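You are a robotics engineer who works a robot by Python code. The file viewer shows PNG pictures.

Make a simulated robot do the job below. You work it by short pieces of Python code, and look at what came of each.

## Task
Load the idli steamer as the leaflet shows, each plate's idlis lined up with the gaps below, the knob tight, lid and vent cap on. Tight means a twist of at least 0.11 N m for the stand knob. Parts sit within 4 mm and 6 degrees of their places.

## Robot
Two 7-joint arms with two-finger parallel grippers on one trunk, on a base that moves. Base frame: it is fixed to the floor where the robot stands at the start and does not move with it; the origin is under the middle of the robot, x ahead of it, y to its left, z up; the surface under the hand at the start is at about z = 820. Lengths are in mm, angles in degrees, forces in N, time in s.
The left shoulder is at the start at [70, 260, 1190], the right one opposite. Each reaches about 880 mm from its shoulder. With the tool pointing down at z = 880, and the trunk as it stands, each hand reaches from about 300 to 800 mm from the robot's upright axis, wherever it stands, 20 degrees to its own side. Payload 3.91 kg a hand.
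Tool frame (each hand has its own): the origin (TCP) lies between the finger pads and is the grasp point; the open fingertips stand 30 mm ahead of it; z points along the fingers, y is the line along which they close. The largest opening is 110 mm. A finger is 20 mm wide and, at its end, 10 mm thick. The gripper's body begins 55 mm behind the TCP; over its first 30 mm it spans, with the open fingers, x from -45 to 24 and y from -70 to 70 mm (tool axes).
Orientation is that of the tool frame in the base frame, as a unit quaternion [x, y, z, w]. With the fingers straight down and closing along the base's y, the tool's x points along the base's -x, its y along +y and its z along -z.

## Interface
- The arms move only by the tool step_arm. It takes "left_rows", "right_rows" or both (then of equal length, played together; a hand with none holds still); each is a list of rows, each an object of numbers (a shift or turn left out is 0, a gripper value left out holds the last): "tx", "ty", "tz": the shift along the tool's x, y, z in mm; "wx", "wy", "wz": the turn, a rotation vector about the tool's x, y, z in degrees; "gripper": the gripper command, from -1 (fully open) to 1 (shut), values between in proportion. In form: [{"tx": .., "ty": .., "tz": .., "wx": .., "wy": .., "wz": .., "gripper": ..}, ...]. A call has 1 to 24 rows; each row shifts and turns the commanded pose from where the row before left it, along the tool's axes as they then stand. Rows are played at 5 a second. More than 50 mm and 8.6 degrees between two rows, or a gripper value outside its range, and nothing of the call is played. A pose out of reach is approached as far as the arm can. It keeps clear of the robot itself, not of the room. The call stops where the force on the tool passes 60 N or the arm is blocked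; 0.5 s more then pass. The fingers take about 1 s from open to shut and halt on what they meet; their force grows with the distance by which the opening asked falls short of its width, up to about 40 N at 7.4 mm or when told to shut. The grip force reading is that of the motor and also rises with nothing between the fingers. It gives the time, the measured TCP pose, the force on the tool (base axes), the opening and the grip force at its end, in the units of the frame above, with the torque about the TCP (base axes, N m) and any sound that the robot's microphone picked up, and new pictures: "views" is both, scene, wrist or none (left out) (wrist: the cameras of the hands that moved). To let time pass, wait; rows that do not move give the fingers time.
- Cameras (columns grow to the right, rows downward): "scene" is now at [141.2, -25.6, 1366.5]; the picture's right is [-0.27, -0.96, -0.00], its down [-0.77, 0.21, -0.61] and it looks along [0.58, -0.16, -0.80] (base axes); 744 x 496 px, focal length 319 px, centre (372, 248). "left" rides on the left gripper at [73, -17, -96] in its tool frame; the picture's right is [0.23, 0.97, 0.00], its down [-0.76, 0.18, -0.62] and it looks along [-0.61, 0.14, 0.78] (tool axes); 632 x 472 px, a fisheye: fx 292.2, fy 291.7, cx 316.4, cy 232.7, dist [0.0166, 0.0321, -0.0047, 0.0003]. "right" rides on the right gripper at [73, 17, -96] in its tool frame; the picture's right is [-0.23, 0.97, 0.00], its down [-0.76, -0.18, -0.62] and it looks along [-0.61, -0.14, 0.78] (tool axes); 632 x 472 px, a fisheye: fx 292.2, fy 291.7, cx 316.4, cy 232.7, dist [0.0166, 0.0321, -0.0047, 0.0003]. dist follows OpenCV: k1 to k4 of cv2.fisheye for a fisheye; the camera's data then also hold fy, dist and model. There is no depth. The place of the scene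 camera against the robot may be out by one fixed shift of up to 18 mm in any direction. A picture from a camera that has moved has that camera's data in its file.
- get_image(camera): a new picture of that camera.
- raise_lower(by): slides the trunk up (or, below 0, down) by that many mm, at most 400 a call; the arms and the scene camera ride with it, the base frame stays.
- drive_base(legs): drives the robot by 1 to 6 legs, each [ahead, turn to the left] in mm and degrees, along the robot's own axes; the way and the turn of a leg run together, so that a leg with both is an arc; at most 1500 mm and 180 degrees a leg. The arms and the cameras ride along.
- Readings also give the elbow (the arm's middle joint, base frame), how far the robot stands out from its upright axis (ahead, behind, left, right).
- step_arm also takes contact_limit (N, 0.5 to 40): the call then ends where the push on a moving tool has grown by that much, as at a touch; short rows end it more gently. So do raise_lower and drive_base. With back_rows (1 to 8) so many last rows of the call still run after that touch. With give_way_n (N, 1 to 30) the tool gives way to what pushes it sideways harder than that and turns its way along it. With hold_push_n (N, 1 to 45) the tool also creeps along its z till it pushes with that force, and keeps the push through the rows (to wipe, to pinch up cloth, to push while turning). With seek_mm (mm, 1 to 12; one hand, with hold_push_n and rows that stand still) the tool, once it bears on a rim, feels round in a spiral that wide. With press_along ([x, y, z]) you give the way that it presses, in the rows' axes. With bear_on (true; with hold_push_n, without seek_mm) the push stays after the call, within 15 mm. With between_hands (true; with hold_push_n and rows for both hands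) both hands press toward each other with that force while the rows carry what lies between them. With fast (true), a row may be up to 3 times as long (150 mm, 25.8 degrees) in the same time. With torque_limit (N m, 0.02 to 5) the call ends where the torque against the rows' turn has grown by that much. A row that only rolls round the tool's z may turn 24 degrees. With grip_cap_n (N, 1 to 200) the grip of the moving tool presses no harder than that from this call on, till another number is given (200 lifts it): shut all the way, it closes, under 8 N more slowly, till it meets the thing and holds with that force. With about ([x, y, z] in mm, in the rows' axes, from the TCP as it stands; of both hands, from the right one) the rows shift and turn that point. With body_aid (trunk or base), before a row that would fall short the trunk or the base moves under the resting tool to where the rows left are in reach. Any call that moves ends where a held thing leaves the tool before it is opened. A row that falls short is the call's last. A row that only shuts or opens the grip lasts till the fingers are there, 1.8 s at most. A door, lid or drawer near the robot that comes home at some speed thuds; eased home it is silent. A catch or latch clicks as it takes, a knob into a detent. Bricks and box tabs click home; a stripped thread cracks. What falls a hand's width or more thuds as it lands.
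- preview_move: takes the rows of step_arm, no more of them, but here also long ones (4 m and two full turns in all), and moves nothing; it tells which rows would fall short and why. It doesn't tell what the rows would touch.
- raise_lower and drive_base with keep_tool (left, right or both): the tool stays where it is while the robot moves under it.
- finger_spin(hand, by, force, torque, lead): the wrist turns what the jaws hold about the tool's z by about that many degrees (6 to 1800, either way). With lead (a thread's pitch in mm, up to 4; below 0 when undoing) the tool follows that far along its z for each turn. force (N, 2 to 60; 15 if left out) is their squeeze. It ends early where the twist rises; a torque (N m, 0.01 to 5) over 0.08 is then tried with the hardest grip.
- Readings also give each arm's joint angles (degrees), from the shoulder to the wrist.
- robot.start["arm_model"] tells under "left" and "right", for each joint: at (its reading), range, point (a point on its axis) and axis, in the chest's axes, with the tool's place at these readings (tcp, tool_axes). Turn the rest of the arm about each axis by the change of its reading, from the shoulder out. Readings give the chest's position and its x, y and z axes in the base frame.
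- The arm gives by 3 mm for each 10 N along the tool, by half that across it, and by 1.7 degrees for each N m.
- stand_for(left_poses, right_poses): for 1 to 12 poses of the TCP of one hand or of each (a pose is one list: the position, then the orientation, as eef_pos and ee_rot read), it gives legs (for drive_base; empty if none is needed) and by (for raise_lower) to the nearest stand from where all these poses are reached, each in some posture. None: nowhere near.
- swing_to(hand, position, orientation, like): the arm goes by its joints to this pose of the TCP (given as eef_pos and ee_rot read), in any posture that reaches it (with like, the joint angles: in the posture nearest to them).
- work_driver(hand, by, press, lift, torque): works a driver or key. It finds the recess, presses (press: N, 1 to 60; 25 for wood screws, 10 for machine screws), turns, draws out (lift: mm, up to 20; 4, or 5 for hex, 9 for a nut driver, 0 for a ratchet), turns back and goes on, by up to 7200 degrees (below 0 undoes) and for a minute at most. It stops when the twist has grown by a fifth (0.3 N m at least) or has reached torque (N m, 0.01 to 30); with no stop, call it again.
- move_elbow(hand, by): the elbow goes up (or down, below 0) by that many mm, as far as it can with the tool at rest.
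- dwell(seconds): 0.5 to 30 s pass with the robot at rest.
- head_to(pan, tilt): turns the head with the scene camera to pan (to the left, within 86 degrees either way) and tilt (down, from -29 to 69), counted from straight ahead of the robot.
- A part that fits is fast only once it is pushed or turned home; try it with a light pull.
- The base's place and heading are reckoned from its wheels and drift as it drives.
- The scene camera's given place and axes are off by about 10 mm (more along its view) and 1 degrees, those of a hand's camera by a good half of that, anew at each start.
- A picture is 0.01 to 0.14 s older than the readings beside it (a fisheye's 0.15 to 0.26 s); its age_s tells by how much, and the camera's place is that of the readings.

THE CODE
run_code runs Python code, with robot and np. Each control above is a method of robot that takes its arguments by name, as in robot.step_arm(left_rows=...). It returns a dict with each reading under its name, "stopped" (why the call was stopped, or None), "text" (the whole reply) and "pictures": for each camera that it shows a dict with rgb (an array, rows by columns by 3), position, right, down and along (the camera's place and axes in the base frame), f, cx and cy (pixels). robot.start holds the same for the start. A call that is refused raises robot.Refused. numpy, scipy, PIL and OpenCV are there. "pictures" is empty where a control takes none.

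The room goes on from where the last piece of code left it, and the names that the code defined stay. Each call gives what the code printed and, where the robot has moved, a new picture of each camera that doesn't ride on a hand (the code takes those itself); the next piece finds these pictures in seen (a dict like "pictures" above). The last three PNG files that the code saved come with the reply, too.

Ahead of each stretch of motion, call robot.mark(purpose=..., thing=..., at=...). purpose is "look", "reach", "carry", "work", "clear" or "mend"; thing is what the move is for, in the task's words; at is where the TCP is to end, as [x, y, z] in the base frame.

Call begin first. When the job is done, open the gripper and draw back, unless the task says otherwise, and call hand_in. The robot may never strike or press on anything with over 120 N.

Request:
begin()

```text
The code runs in /workdir/runs/start0.
clock: 0.0
left_eef_pos: [533.2, 10.9, 1163.6]
left_ee_rot: [0.001, 1.0, 0.0, 0.0]
left_wrist_force: [0.2, 0.0, -0.1]
left_ft_torque: [0.0, -0.03, -0.01]
left_finger_gap: 110.0
left_grip_force: 0.1
left_joint angles: [142.4, -9.0, -137.7, 82.8, -36.3, 57.5, -172.3]
left_elbow: [315.1, 179.3, 1469.1]
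right_eef_pos: [448.4, -447.0, 1172.9]
right_ee_rot: [-0.001, 1.0, 0.0, 0.0]
right_wrist_force: [0.6, 0.2, -0.1]
right_ft_torque: [0.03, 0.02, 0.01]
right_finger_gap: 110.0
right_grip_force: 0.0
right_joint angles: [-20.1, 140.1, 22.6, 104.4, -69.2, 42.5, 131.9]
right_elbow: [200.6, -495.7, 1457.1]
trunk travel left (down, up): [-700.0, 240.0]
robot x, y, heading: [0.0, 0.7, -0.0]
stands out: [580.0, 284.0, 325.0, 576.0]
chest position: [0.6, -0.5, 1189.7]
chest axes: [[1.0, 0.0, -0.0002], [0.0, 1.0, 0.0002], [0.0002, -0.0002, 1.0]]
head pan, tilt: [-15.5, 52.7]
at 0 s; pictures: scene
```

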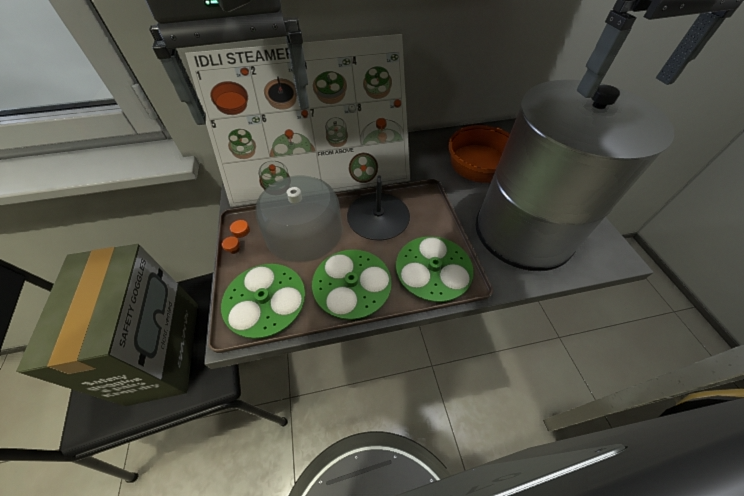

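```python
from PIL import Image
import cv2
print(robot.start.keys())
print(robot.start['arm_model'])
P={}
for c in ['scene','left','right']:
    r=robot.get_image(camera=c)
    p=r['pictures'][c]; P[c]=p
    print({k:v for k,v in p.items() if k!='rgb'})
    Image.fromarray(p['rgb']).resize((p['rgb'].shape[1]*2,p['rgb'].shape[0]*2),Image.LANCZOS).save(c+'.png')
```

```text
dict_keys(['stopped', 'text', 'clock', 'left_eef_pos', 'left_ee_rot', 'left_wrist_force', 'left_ft_torque', 'left_finger_gap', 'left_grip_force', 'left_joint angles', 'left_elbow', 'right_eef_pos', 'right_ee_rot', 'right_wrist_force', 'right_ft_torque', 'right_finger_gap', 'right_grip_force', 'right_joint angles', 'right_elbow', 'trunk travel left (down, up)', 'robot x, y, heading', 'stands out', 'chest position', 'chest axes', 'head pan, tilt', 'pictures', 'arm_model'])
{'left': {'at': [142.42, -9.05, -137.73, 82.78, -36.34, 57.49, -172.27], 'range': [[-66.0, 170.0], [-23.0, 147.0], [-147.0, 147.0], [2.0, 144.0], [-84.0, 84.0], [-115.0, 115.0], [-172.0, 172.0]], 'point': [[69.8, 188.0, 0.0], [69.8, 260.4, 0.0], [138.2, 242.6, 88.9], [313.9, 180.4, 279.6], [468.1, 20.6, 205.5], [532.9, 11.8, 163.9], [533.0, 11.8, 108.9]], 'axis': [[0.0, -1.0, 0.0002], [-0.7926, 0.0001, 0.6098], [-0.6022, 0.1571, -0.7828], [0.604, 0.7308, -0.3181], [-0.5318, 0.0723, -0.8438], [0.1348, 0.9909, -0.0001], [-0.0008, 0.0002, 1.0]], 'slides': [False, False, False, False, False, False, False], 'tcp': [533.1, 11.7, -26.1], 'tool_axes': [[-1.0, 0.0004, -0.0008], [0.0004, 1.0, -0.0002], [0.0008, -0.0002, -1.0]]}, 'right': {'at': [-20.12, 140.07, 22.62, 104.36, -69.2, 42.52, 131.9], 'range': [[-66.0, 170.0], [-23.0, 147.0], [-147.0, 147.0], [2.0, 144.0], [-84.0, 84.0], [-115.0, 115.0], [-172.0, 172.0]], 'point': [[69.8, -187.5, 0.1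], [69.8, -259.9, 0.1], [99.7, -332.8, 81.9], [199.1, -493.6, 270.0], [413.1, -407.3, 230.3], [448.1, -446.4, 173.2], [448.1, -446.4, 118.2]], 'axis': [[0.0, -1.0, 0.0002], [-0.939, 0.0001, 0.3438], [0.2637, -0.6417, 0.7202], [-0.1575, 0.7079, 0.6885], [0.4915, -0.5485, 0.6764], [0.7447, 0.6674, 0.0], [0.0005, -0.0006, -1.0]], 'slides': [False, False, False, False, False, False, False], 'tcp': [448.2, -446.5, -16.8], 'tool_axes': [[-1.0, 0.0006, -0.0005], [0.0006, 1.0, -0.0006], [0.0005, -0.0006, -1.0]]}}
{'position': array([ 141.2,  -25.6, 1366.5]), 'right': array([-2.678e-01, -9.635e-01, -2.000e-04]), 'down': array([-0.7666,  0.2131, -0.6058]), 'along': array([ 0.5837, -0.1621, -0.7956]), 'f': 319.0, 'cx': 372.0, 'cy': 248.0, 'age_s': 0.024}
{'position': array([ 461. ,   -6. , 1258.9]), 'right': array([-0.227 ,  0.9739,  0.0012]), 'down': array([0.7608, 0.1766, 0.6244]), 'along': array([ 0.6079,  0.1427, -0.7811]), 'f': 292.2, 'cx': 316.4, 'cy': 232.7, 'fy': 291.7, 'dist': array([ 0.0166,  0.0321, -0.0047,  0.0003]), 'model': 'fisheye', 'age_s': 0.186}
{'position': array([ 376.7, -429.4, 1268.1]), 'right': array([2.278e-01, 9.737e-01, 7.000e-04]), 'down': array([ 0.7611, -0.1785,  0.6235]), 'along': array([ 0.6072, -0.1415, -0.7818]), 'f': 292.2, 'cx': 316.4, 'cy': 232.7, 'fy': 291.7, 'dist': array([ 0.0166,  0.0321, -0.0047,  0.0003]), 'model': 'fisheye', 'age_s': 0.229}
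at 0 s; pictures: scene.png, left.png, right.png
```

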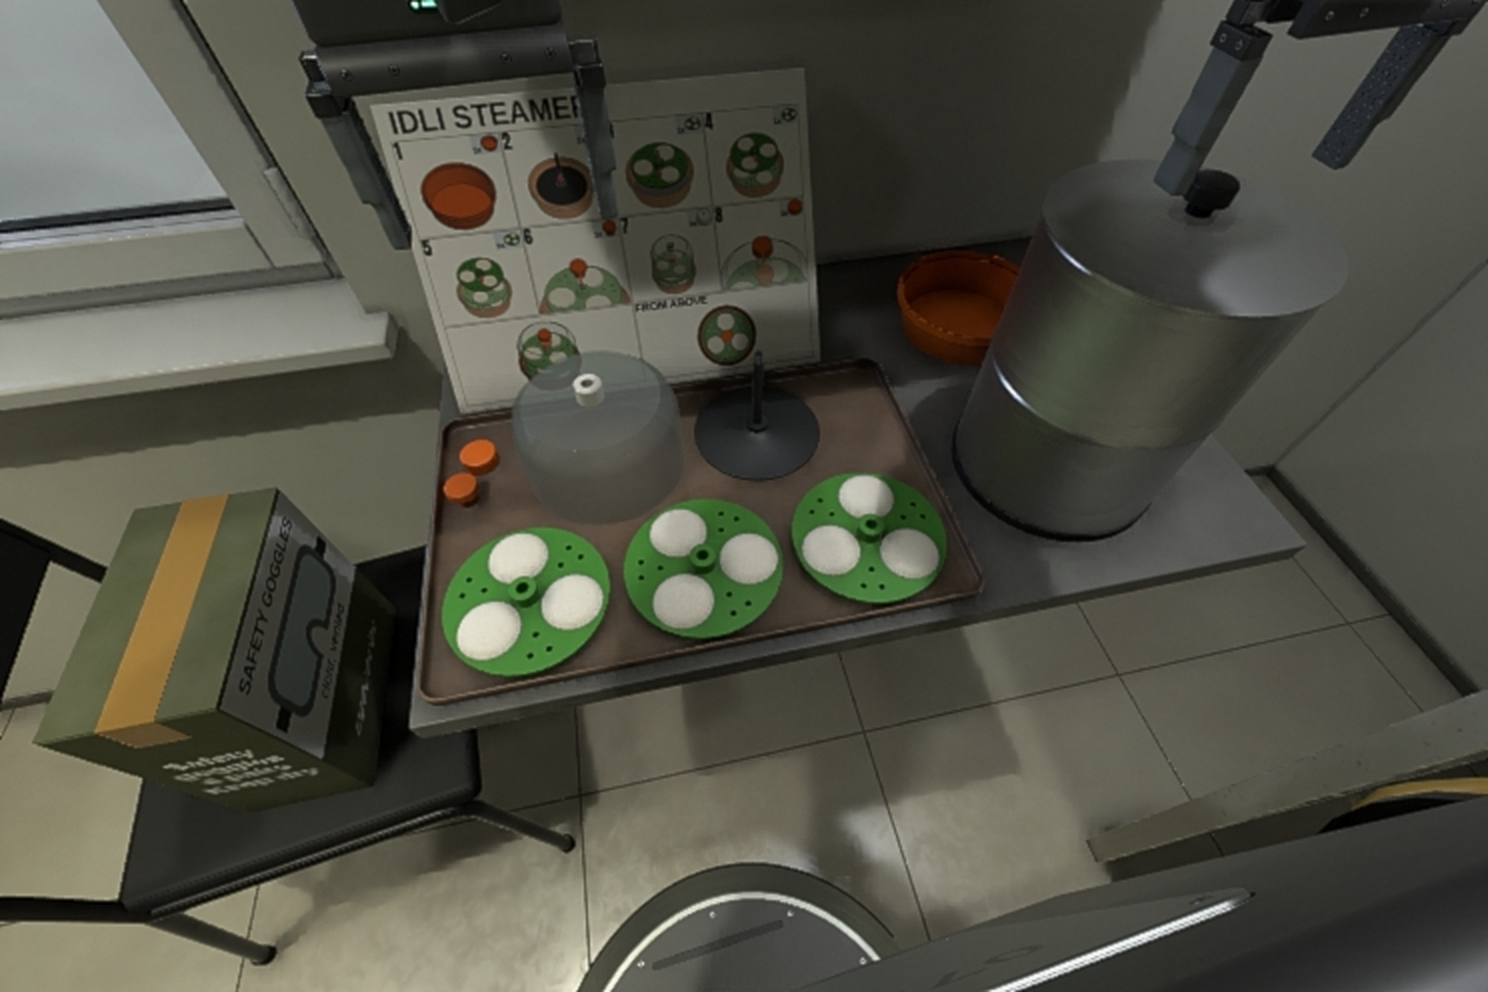

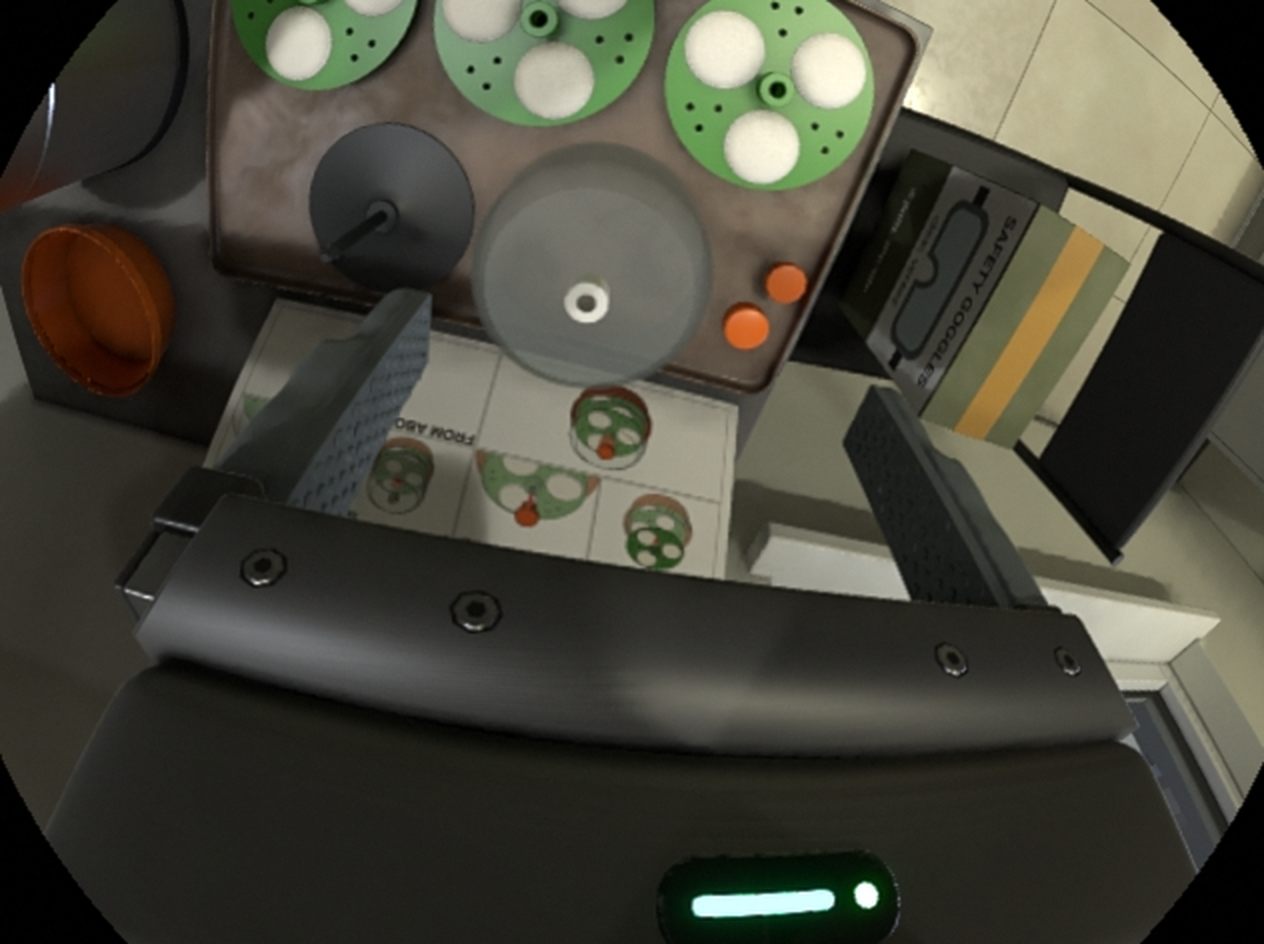

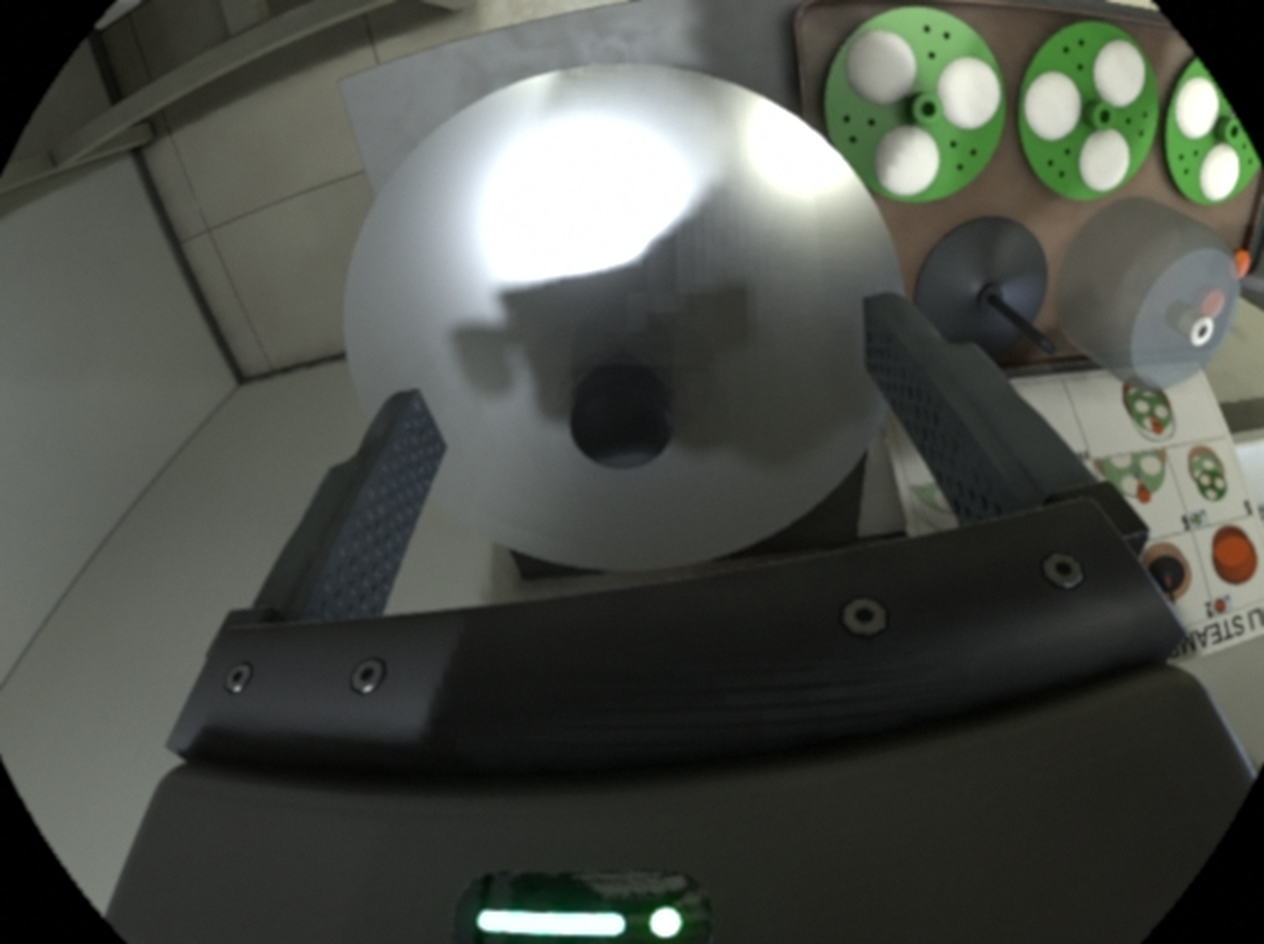

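```python
def avg(c,n=6):
    ims=[]
    for i in range(n):
        p=robot.get_image(camera=c)['pictures'][c]; ims.append(p['rgb'].astype(float))
    p=dict(p); p['rgb']=np.clip(np.mean(ims,0),0,255).astype(np.uint8); return p
def crop(p,x0,y0,x1,y1,s,name,gain=1.0,grid=False):
    im=p['rgb'][y0:y1,x0:x1].astype(float)
    im=255*(im/255)**(1/gain)
    im=cv2.resize(np.clip(im,0,255).astype(np.uint8),None,fx=s,fy=s,interpolation=cv2.INTER_CUBIC)
    Image.fromarray(im).save(name)
S0=avg('scene'); L0=avg('left'); R0=avg('right')
crop(S0,180,25,420,215,6,'a.png',1.4)
crop(S0,200,160,500,360,5,'b.png',1.2)
crop(S0,430,100,560,200,8,'c.png',1.6)
```

```text
at 0 s; pictures: a.png, b.png, c.png
```

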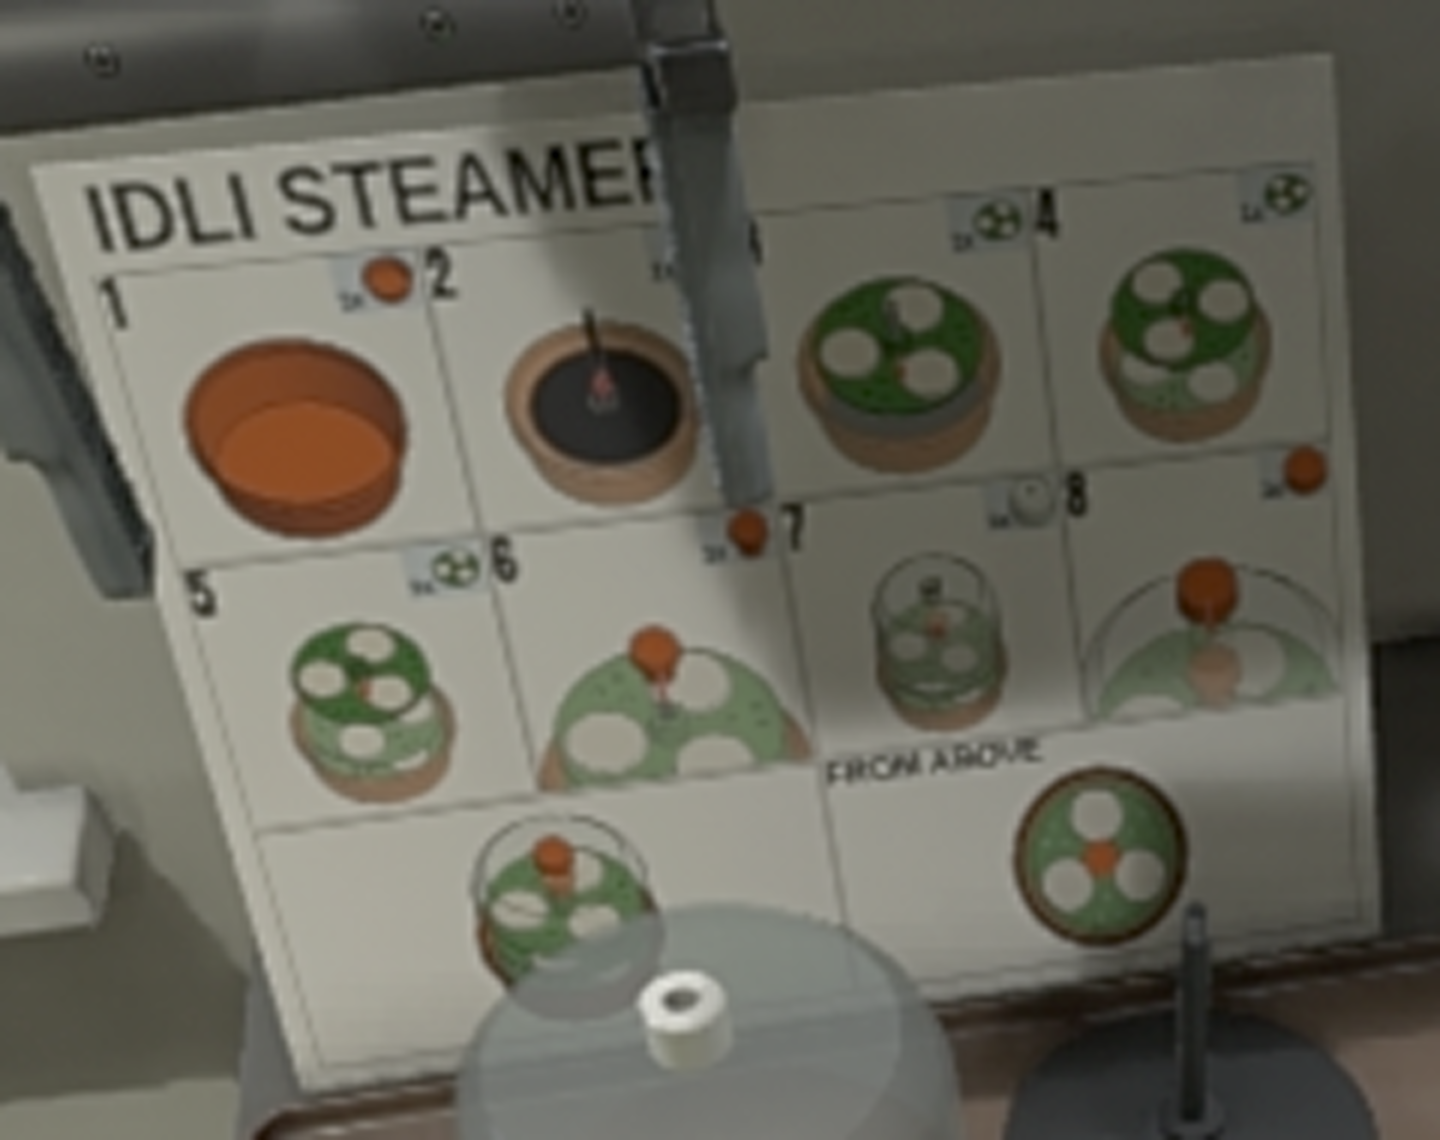

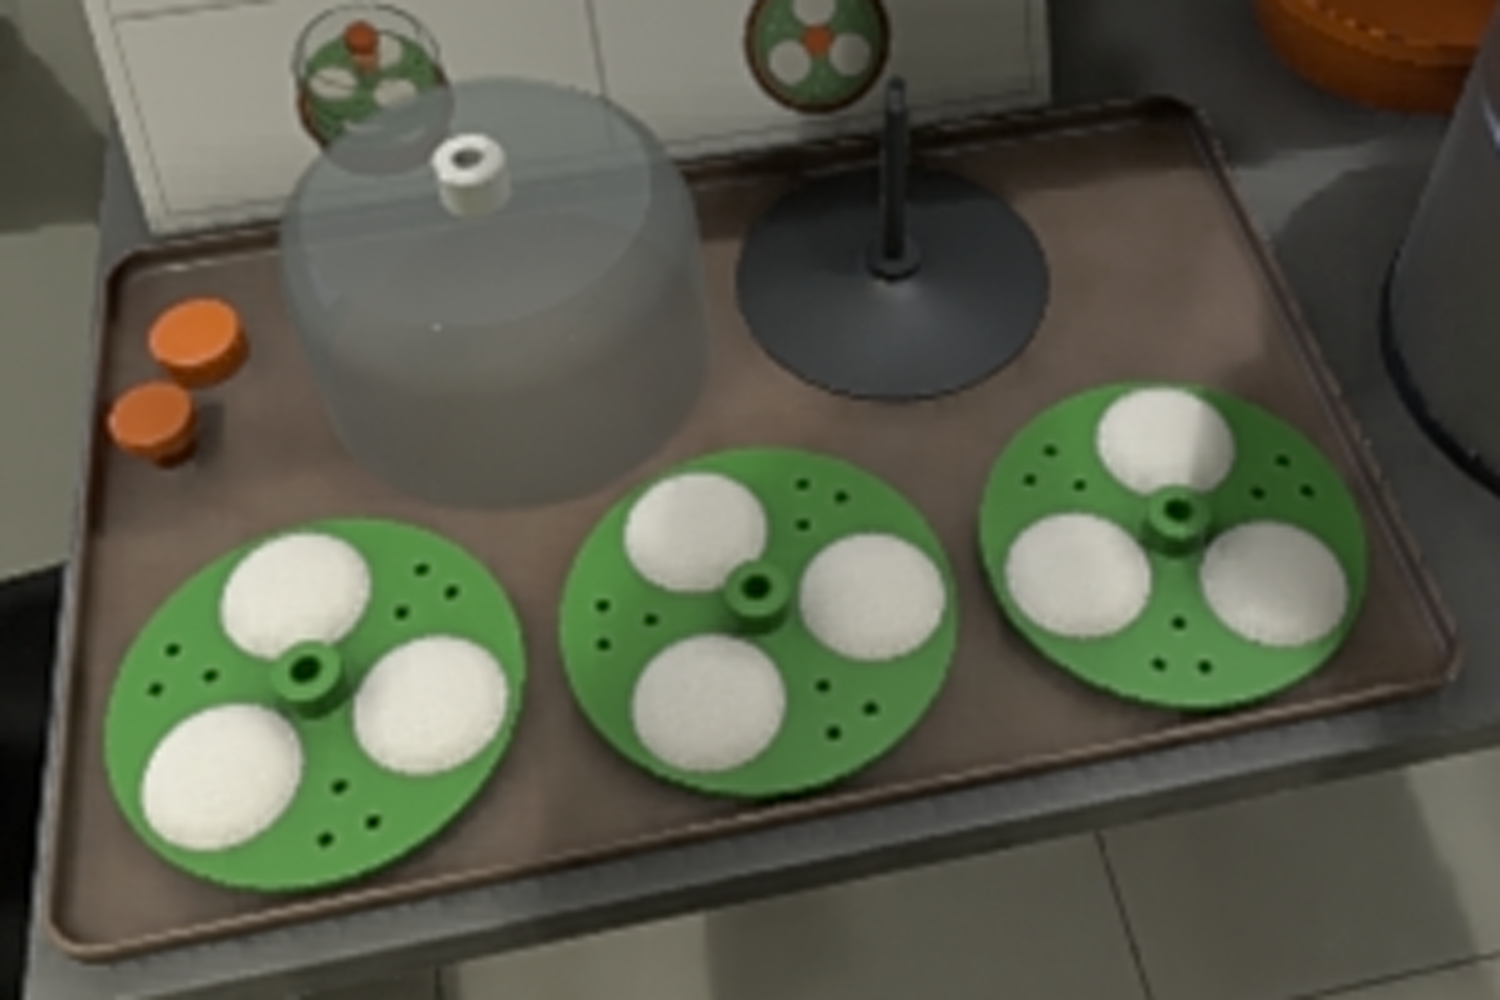

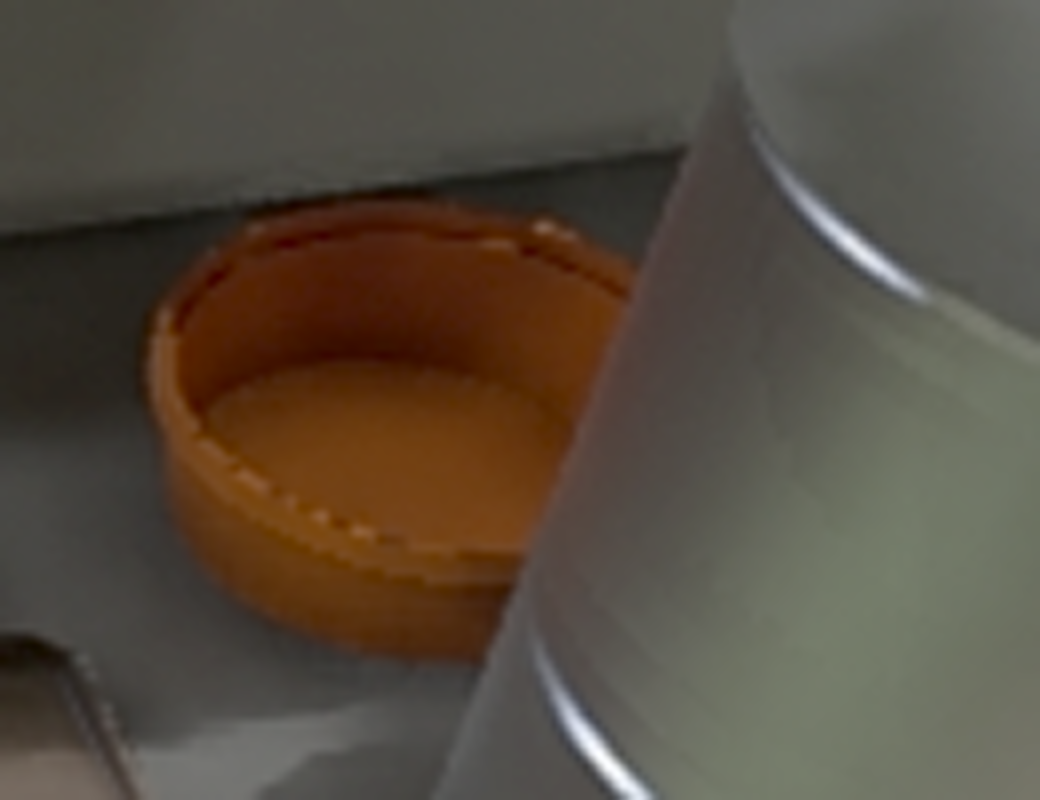

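```python
from scipy.spatial.transform import Rotation as Rot
from scipy.optimize import least_squares
def Rc(p): return np.array([p['right'],p['down'],p['along']]).T
def camray(p,u,v):
    if p.get('model')=='fisheye':
        x=(u-p['cx'])/p['f']; y=(v-p['cy'])/p['fy']; td=np.hypot(x,y); k=p['dist']; t=td
        for i in range(20):
            t=t-(t*(1+k[0]*t**2+k[1]*t**4+k[2]*t**6+k[3]*t**8)-td)/(1+3*k[0]*t**2+5*k[1]*t**4+7*k[2]*t**6+9*k[3]*t**8)
        s=np.sin(t)/max(td,1e-9); d=np.array([x*s,y*s,np.cos(t)])
    else:
        d=np.array([(u-p['cx'])/p['f'],(v-p['cy'])/p['f'],1.]); d/=np.linalg.norm(d)
    return d
def ray(p,u,v):
    d=Rc(p)@camray(p,u,v); return np.array(p['position'],float),d/np.linalg.norm(d)
def proj(p,X):
    X=np.atleast_2d(np.array(X,float)); c=(X-p['position'])@Rc(p)
    if p.get('model')=='fisheye':
        r=np.hypot(c[:,0],c[:,1]); t=np.arctan2(r,c[:,2]); k=p['dist']; td=t*(1+k[0]*t**2+k[1]*t**4+k[2]*t**6+k[3]*t**8)
        s=td/np.maximum(r,1e-9); return np.c_[p['cx']+p['f']*c[:,0]*s,p['cy']+p['fy']*c[:,1]*s]
    return np.c_[p['cx']+p['f']*c[:,0]/c[:,2],p['cy']+p['f']*c[:,1]/c[:,2]]
def onz(p,u,v,z):
    o,d=ray(p,u,v); return o+d*(z-o[2])/d[2]
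def tri(obs):
    A=np.zeros((3,3));b=np.zeros(3);rs=[]
    for p,u,v in obs:
        o,d=ray(p,u,v); M=np.eye(3)-np.outer(d,d); A+=M;b+=M@o; rs.append((o,M))
    X=np.linalg.solve(A,b); return X.round(1),[round(float(np.linalg.norm(M@(X-o))),1) for o,M in rs]
np.set_printoptions(suppress=True,precision=2,linewidth=160)
h=lambda p,u,v:(p,u/2-.25,v/2-.25)
T={'hubL':[h(S0,522,587),h(L0,777,90),h(R0,1233,131)],
'hubM':[h(S0,702,554),h(L0,538,19),h(R0,1104,116)],
'hubR':[h(S0,871,523),h(R0,928,108)],
'rodtop':[h(S0,758,353),h(L0,327,256),h(R0,1050,347)],
'rodbase':[h(S0,757,424),h(L0,383,215),h(R0,990,294)],
'vent':[h(S0,587,383),h(L0,587,303),h(R0,1202,331)],
'cap':[h(S0,478,454),h(L0,747,327),h(R0,1212,303)],
'knob':[h(S0,461,487),h(L0,787,284)],
'potknob':[h(S0,1215,185),h(R0,621,425)],
'bowl':[h(S0,972,291),h(L0,86,311)],
'trayFL':[h(S0,425,697),h(L0,917,35)],
'trayBR':[h(S0,874,362),h(L0,217,270)],
'leafBR':[h(S0,819,360),h(L0,277,300)],
'leafBL':[h(S0,460,411),h(L0,738,406)],
}
for k,v in T.items(): print(k,*tri(v))
for n,(u,v) in dict(tFL=(412,728),tFR=(1305,546),potL=(955,440),potF=(1075,540),potR=(1152,505),wall=(830,262),wall2=(1030,238)).items(): print(n,onz(S0,u/2,v/2,820))
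crop(L0,0,90,160,230,8,'a.png',1.6)
crop(L0,130,40,430,210,5,'b.png',1.2)
crop(R0,400,0,632,230,6,'c.png',1.2)
```

```text
hubL [455.3  85.5 864.2] [9.2, 4.5, 6.8]
hubM [446.1 -72.5 864.3] [8.2, 4.9, 6.5]
hubR [ 435.9 -235.1  871.3] [6.0, 6.0]
rodtop [ 596.5 -167.2  947.9] [14.1, 8.2, 8.7]
rodbase [ 595.6 -167.1  853.3] [11.6, 6.9, 7.9]
vent [599.9  -4.6 949.3] [12.1, 7.3, 7.8]
cap [631.4 121.6 854.4] [12.1, 7.2, 7.6]
knob [571.2 129.6 891.7] [3.3, 3.3]
potknob [ 463.8 -449.2 1147.9] [6.5, 6.5]
bowl [ 687.9 -446.9  905.6] [14.7, 14.7]
trayFL [382.7 166.9 865.1] [4.2, 4.2]
trayBR [ 653.  -317.7  863.3] [10.0, 10.0]
leafBR [ 669.6 -255.5  868.6] [8.8, 8.8]
leafBL [672.1 128.1 894.4] [4.1, 4.1]
tFL [380.23 198.63 820.  ]
tFR [ 327.94 -668.9   820.  ]
potL [ 555.16 -393.22  820.  ]
potF [ 396.93 -447.98  820.  ]
potR [ 414.1  -552.38  820.  ]
wall [ 931.04 -378.35  820.  ]
wall2 [ 908.94 -700.59  820.  ]
at 0 s; pictures: a.png, b.png, c.png
```

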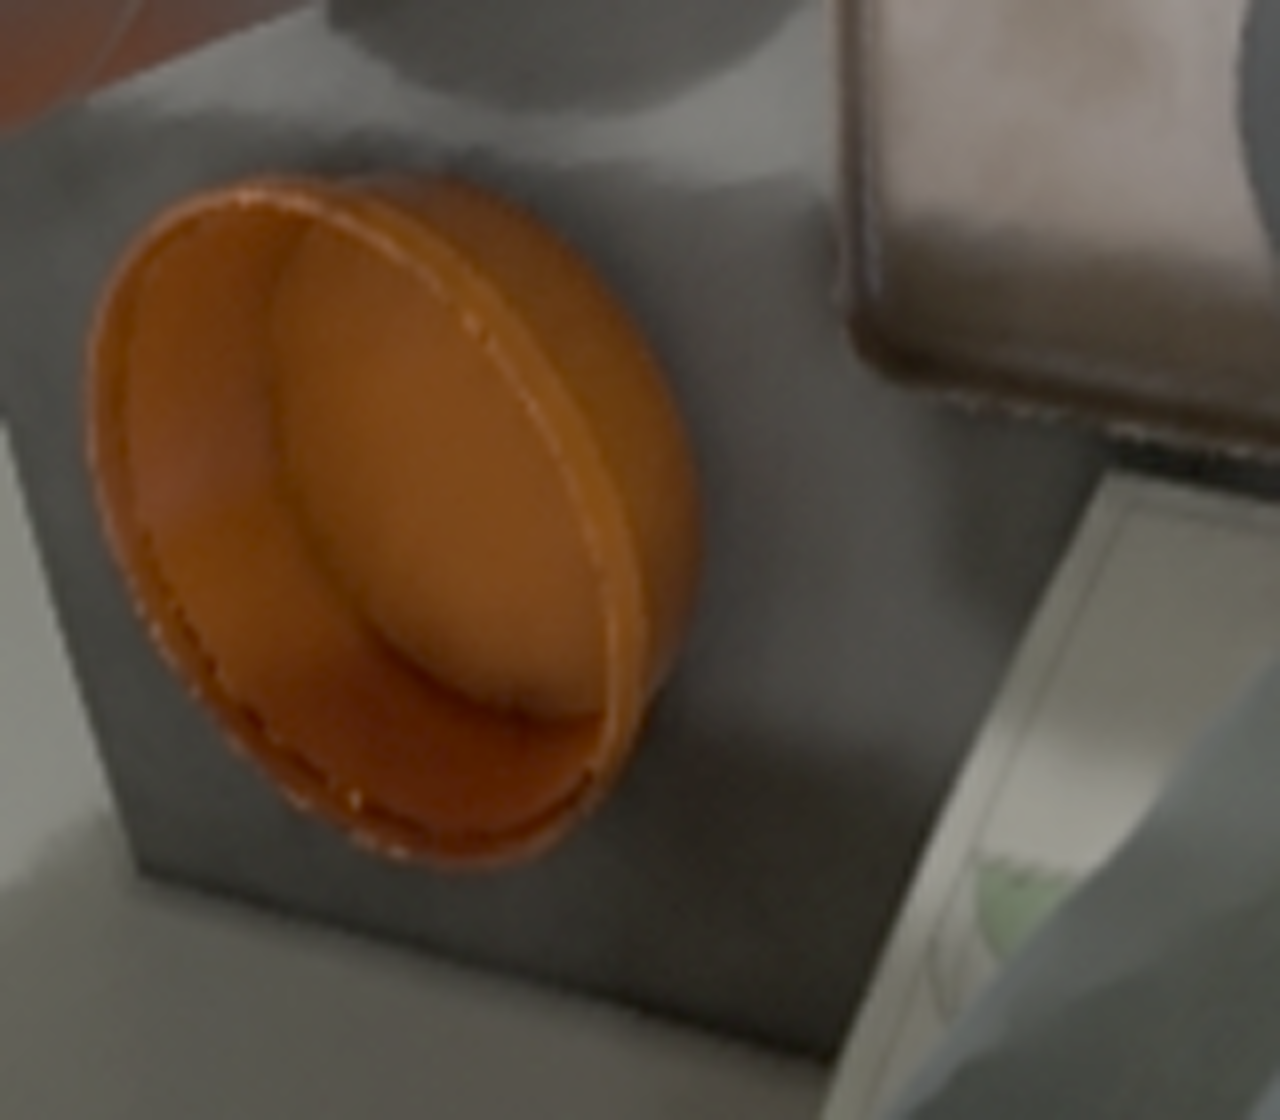

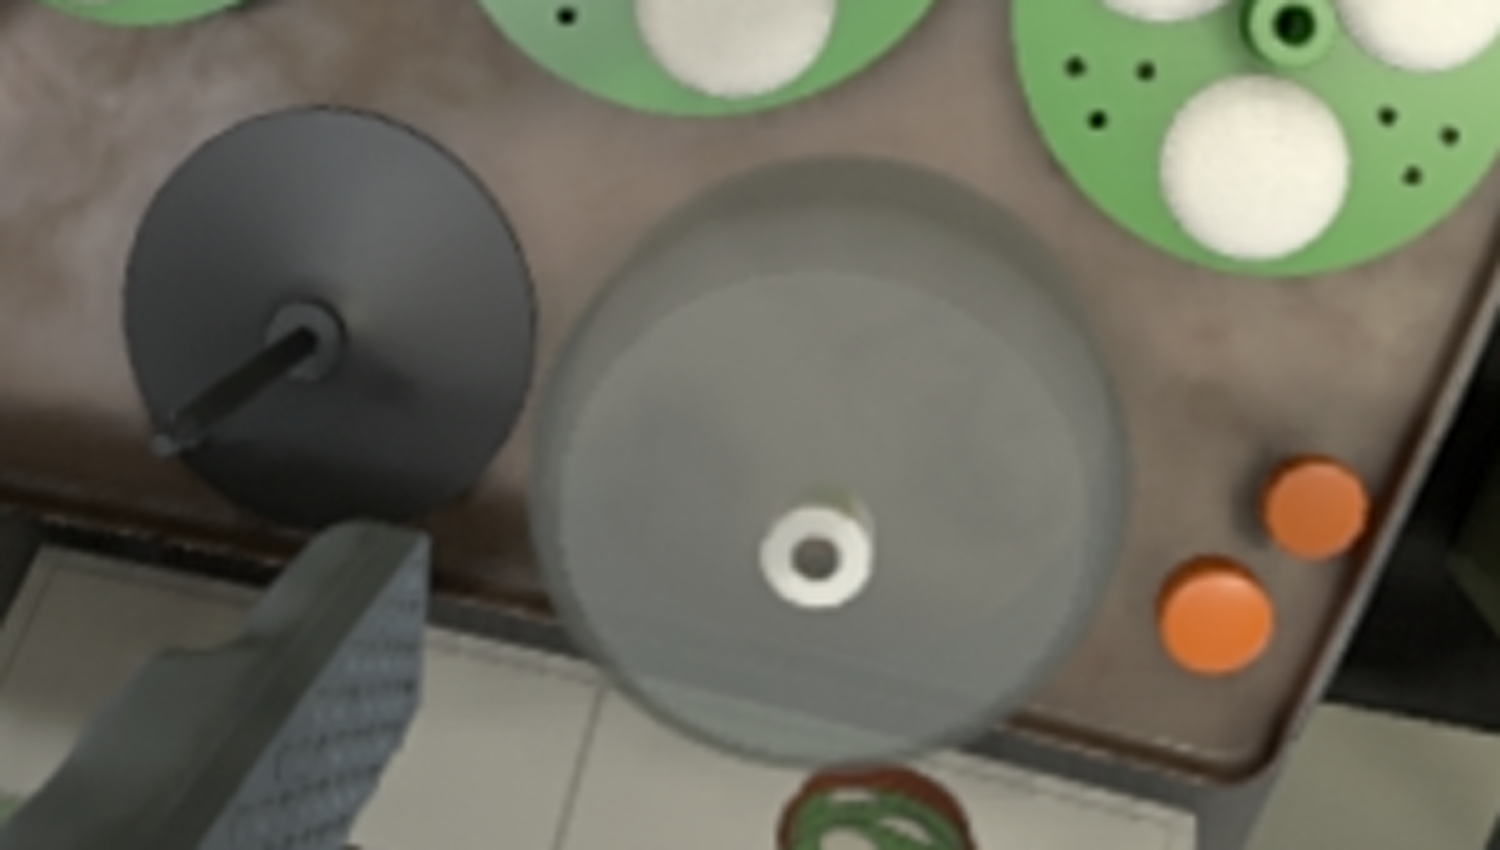

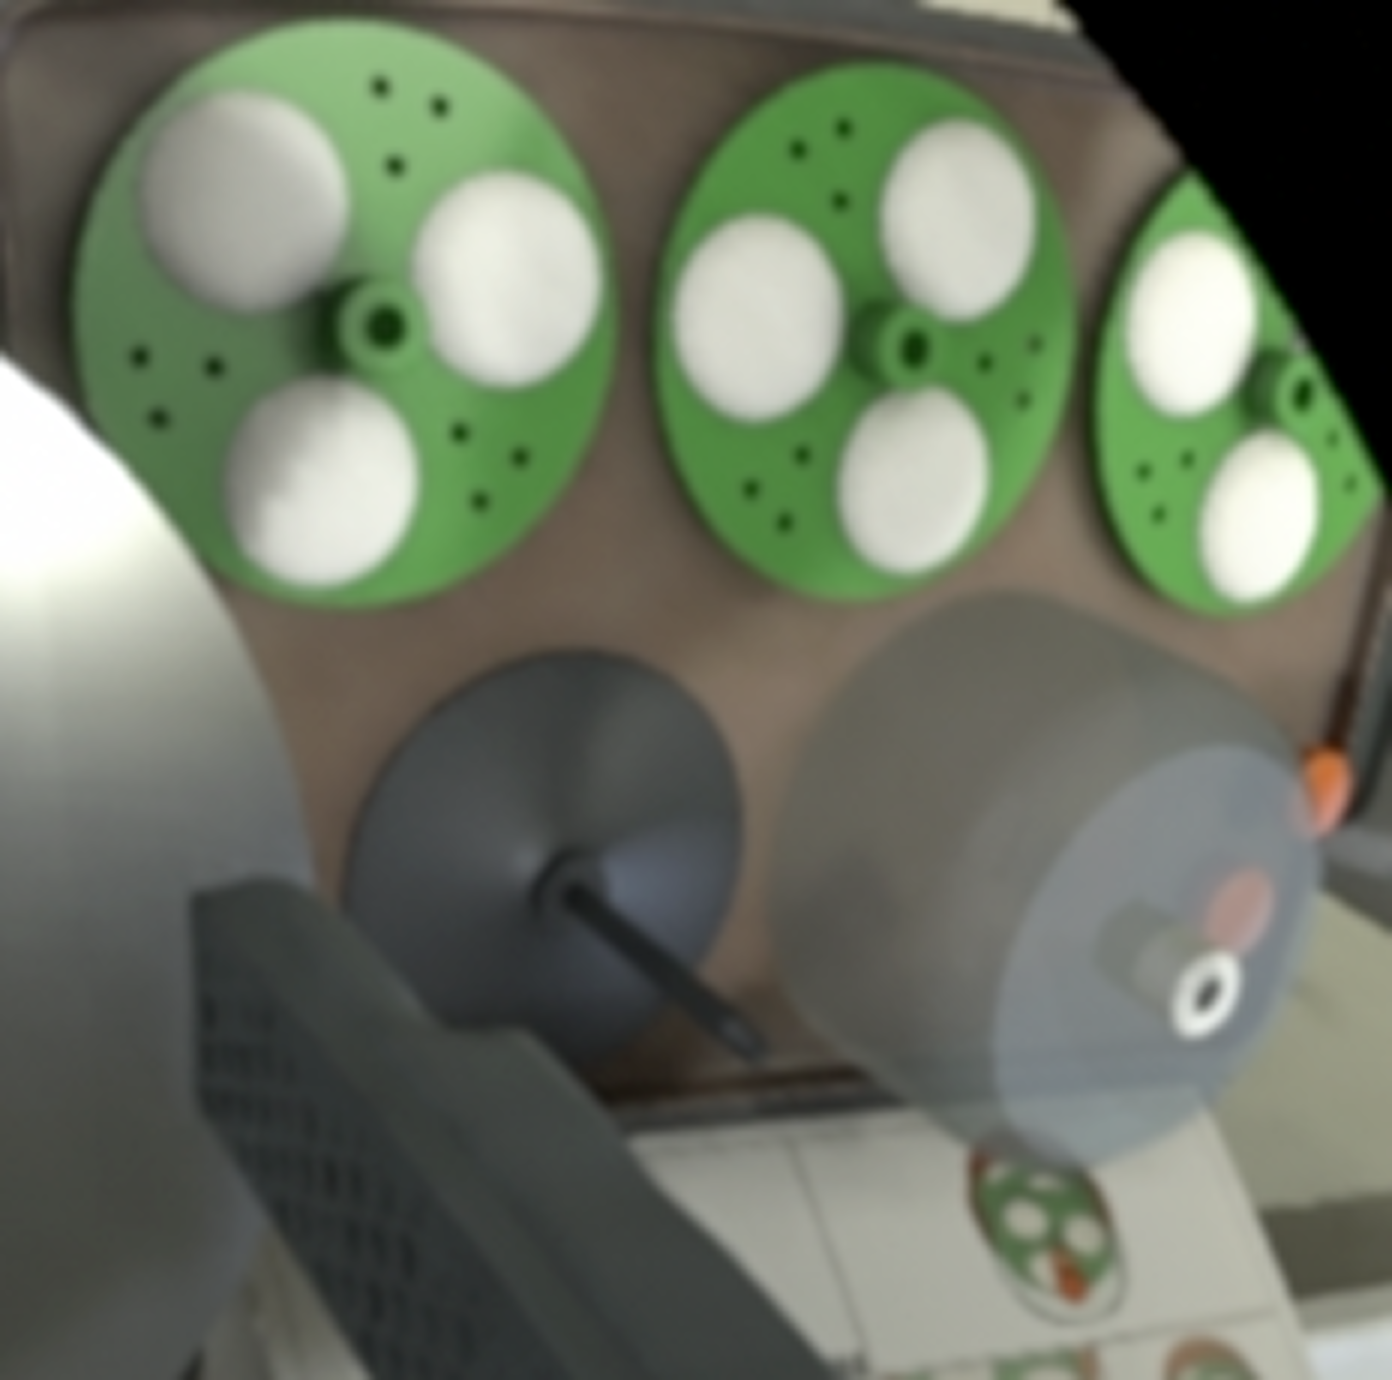

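```python
from scipy import ndimage as ndi
def blob(p,u,v,r=3,dark=True,ch=1):
    g=p['rgb'][...,ch].astype(float)
    for it in range(4):
        ui,vi=int(round(u)),int(round(v))
        y0,x0=max(vi-r-1,0),max(ui-r-1,0)
        w=g[y0:vi+r+2,x0:ui+r+2]; yy,xx=np.mgrid[y0:y0+w.shape[0],x0:x0+w.shape[1]]
        d=np.hypot(xx-u,yy-v); ring=(d>r-0.8)&(d<=r+0.7)
        bg=np.median(w[ring]); a=(bg-w) if dark else (w-bg)
        a=np.clip(a-0.2*a[d<=r].max(),0,None)*(d<=r)
        u,v=(a*xx).sum()/a.sum(),(a*yy).sum()/a.sum()
    return u,v
def holes(p,thr=18,s=1.1):
    im=p['rgb'].astype(float); g=im[...,1]
    green=(im[...,1]>im[...,0]*1.15)&(im[...,1]>im[...,2]*1.2)
    green=ndi.binary_erosion(ndi.binary_closing(green,iterations=2),iterations=2)
    lg=np.log(g+10)
    d=ndi.gaussian_filter(lg,s*2.2)-ndi.gaussian_filter(lg,s*0.7)
    m=(d==ndi.maximum_filter(d,5))&(d>thr/100)&green
    return [blob(p,u,v) for v,u in zip(*np.nonzero(m))]
def showpts(p,pts,box,s,name,labels=True,gain=1.2):
    x0,y0,x1,y1=box; im=255*(p['rgb'][y0:y1,x0:x1]/255.)**(1/gain)
    im=cv2.resize(im.astype(np.uint8),None,fx=s,fy=s,interpolation=cv2.INTER_CUBIC)
    for i,(u,v) in enumerate(pts):
        if not np.isfinite(u+v): continue
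        c=(int(round((u-x0+.5)*s-.5)),int(round((v-y0+.5)*s-.5))); cv2.circle(im,c,2 if labels else 1,(255,0,0),-1)
        if labels: cv2.putText(im,str(i),(c[0]+6,c[1]-4),0,.6,(0,0,255),2)
    Image.fromarray(im).save(name)
HS,HL,HR=holes(S0,12),holes(L0,12),holes(R0,10)
showpts(S0,HS,(210,225,490,345),5,'a.png'); showpts(L0,HL,(100,0,450,110),4,'b.png'); showpts(R0,HR,(400,0,632,115),6,'c.png')
for n,(u,v) in dict(beam1=(1095,855),beam2=(1488,715),baseF=(750,865),chairleg=(568,843),corner=(1272,470)).items(): print(n,onz(S0,u/2,v/2,0),onz(S0,u/2,v/2,250),onz(S0,u/2,v/2,500))
print(tri([h(S0,1090,845),h(R0,470,5)]))
```

```text
beam1 [ 147.22 -713.62    0.  ] [ 146.12 -587.75  250.  ] [ 145.02 -461.88  500.  ]
beam2 [  152.45 -1676.28     0.  ] [  150.39 -1374.29   250.  ] [  148.33 -1072.3    500.  ]
baseF [305.52 -82.73   0.  ] [275.46 -72.28 250.  ] [245.4  -61.83 500.  ]
chairleg [433.48 241.13   0.  ] [380.01 192.33 250.  ] [326.53 143.53 500.  ]
corner [  838.23 -1741.37     0.  ] [  710.71 -1427.48   250.  ] [  583.19 -1113.58   500.  ]
(array([ 164.9, -701.5,   24.7]), [0.0, 0.0])
at 0 s; pictures: a.png, b.png, c.png
```

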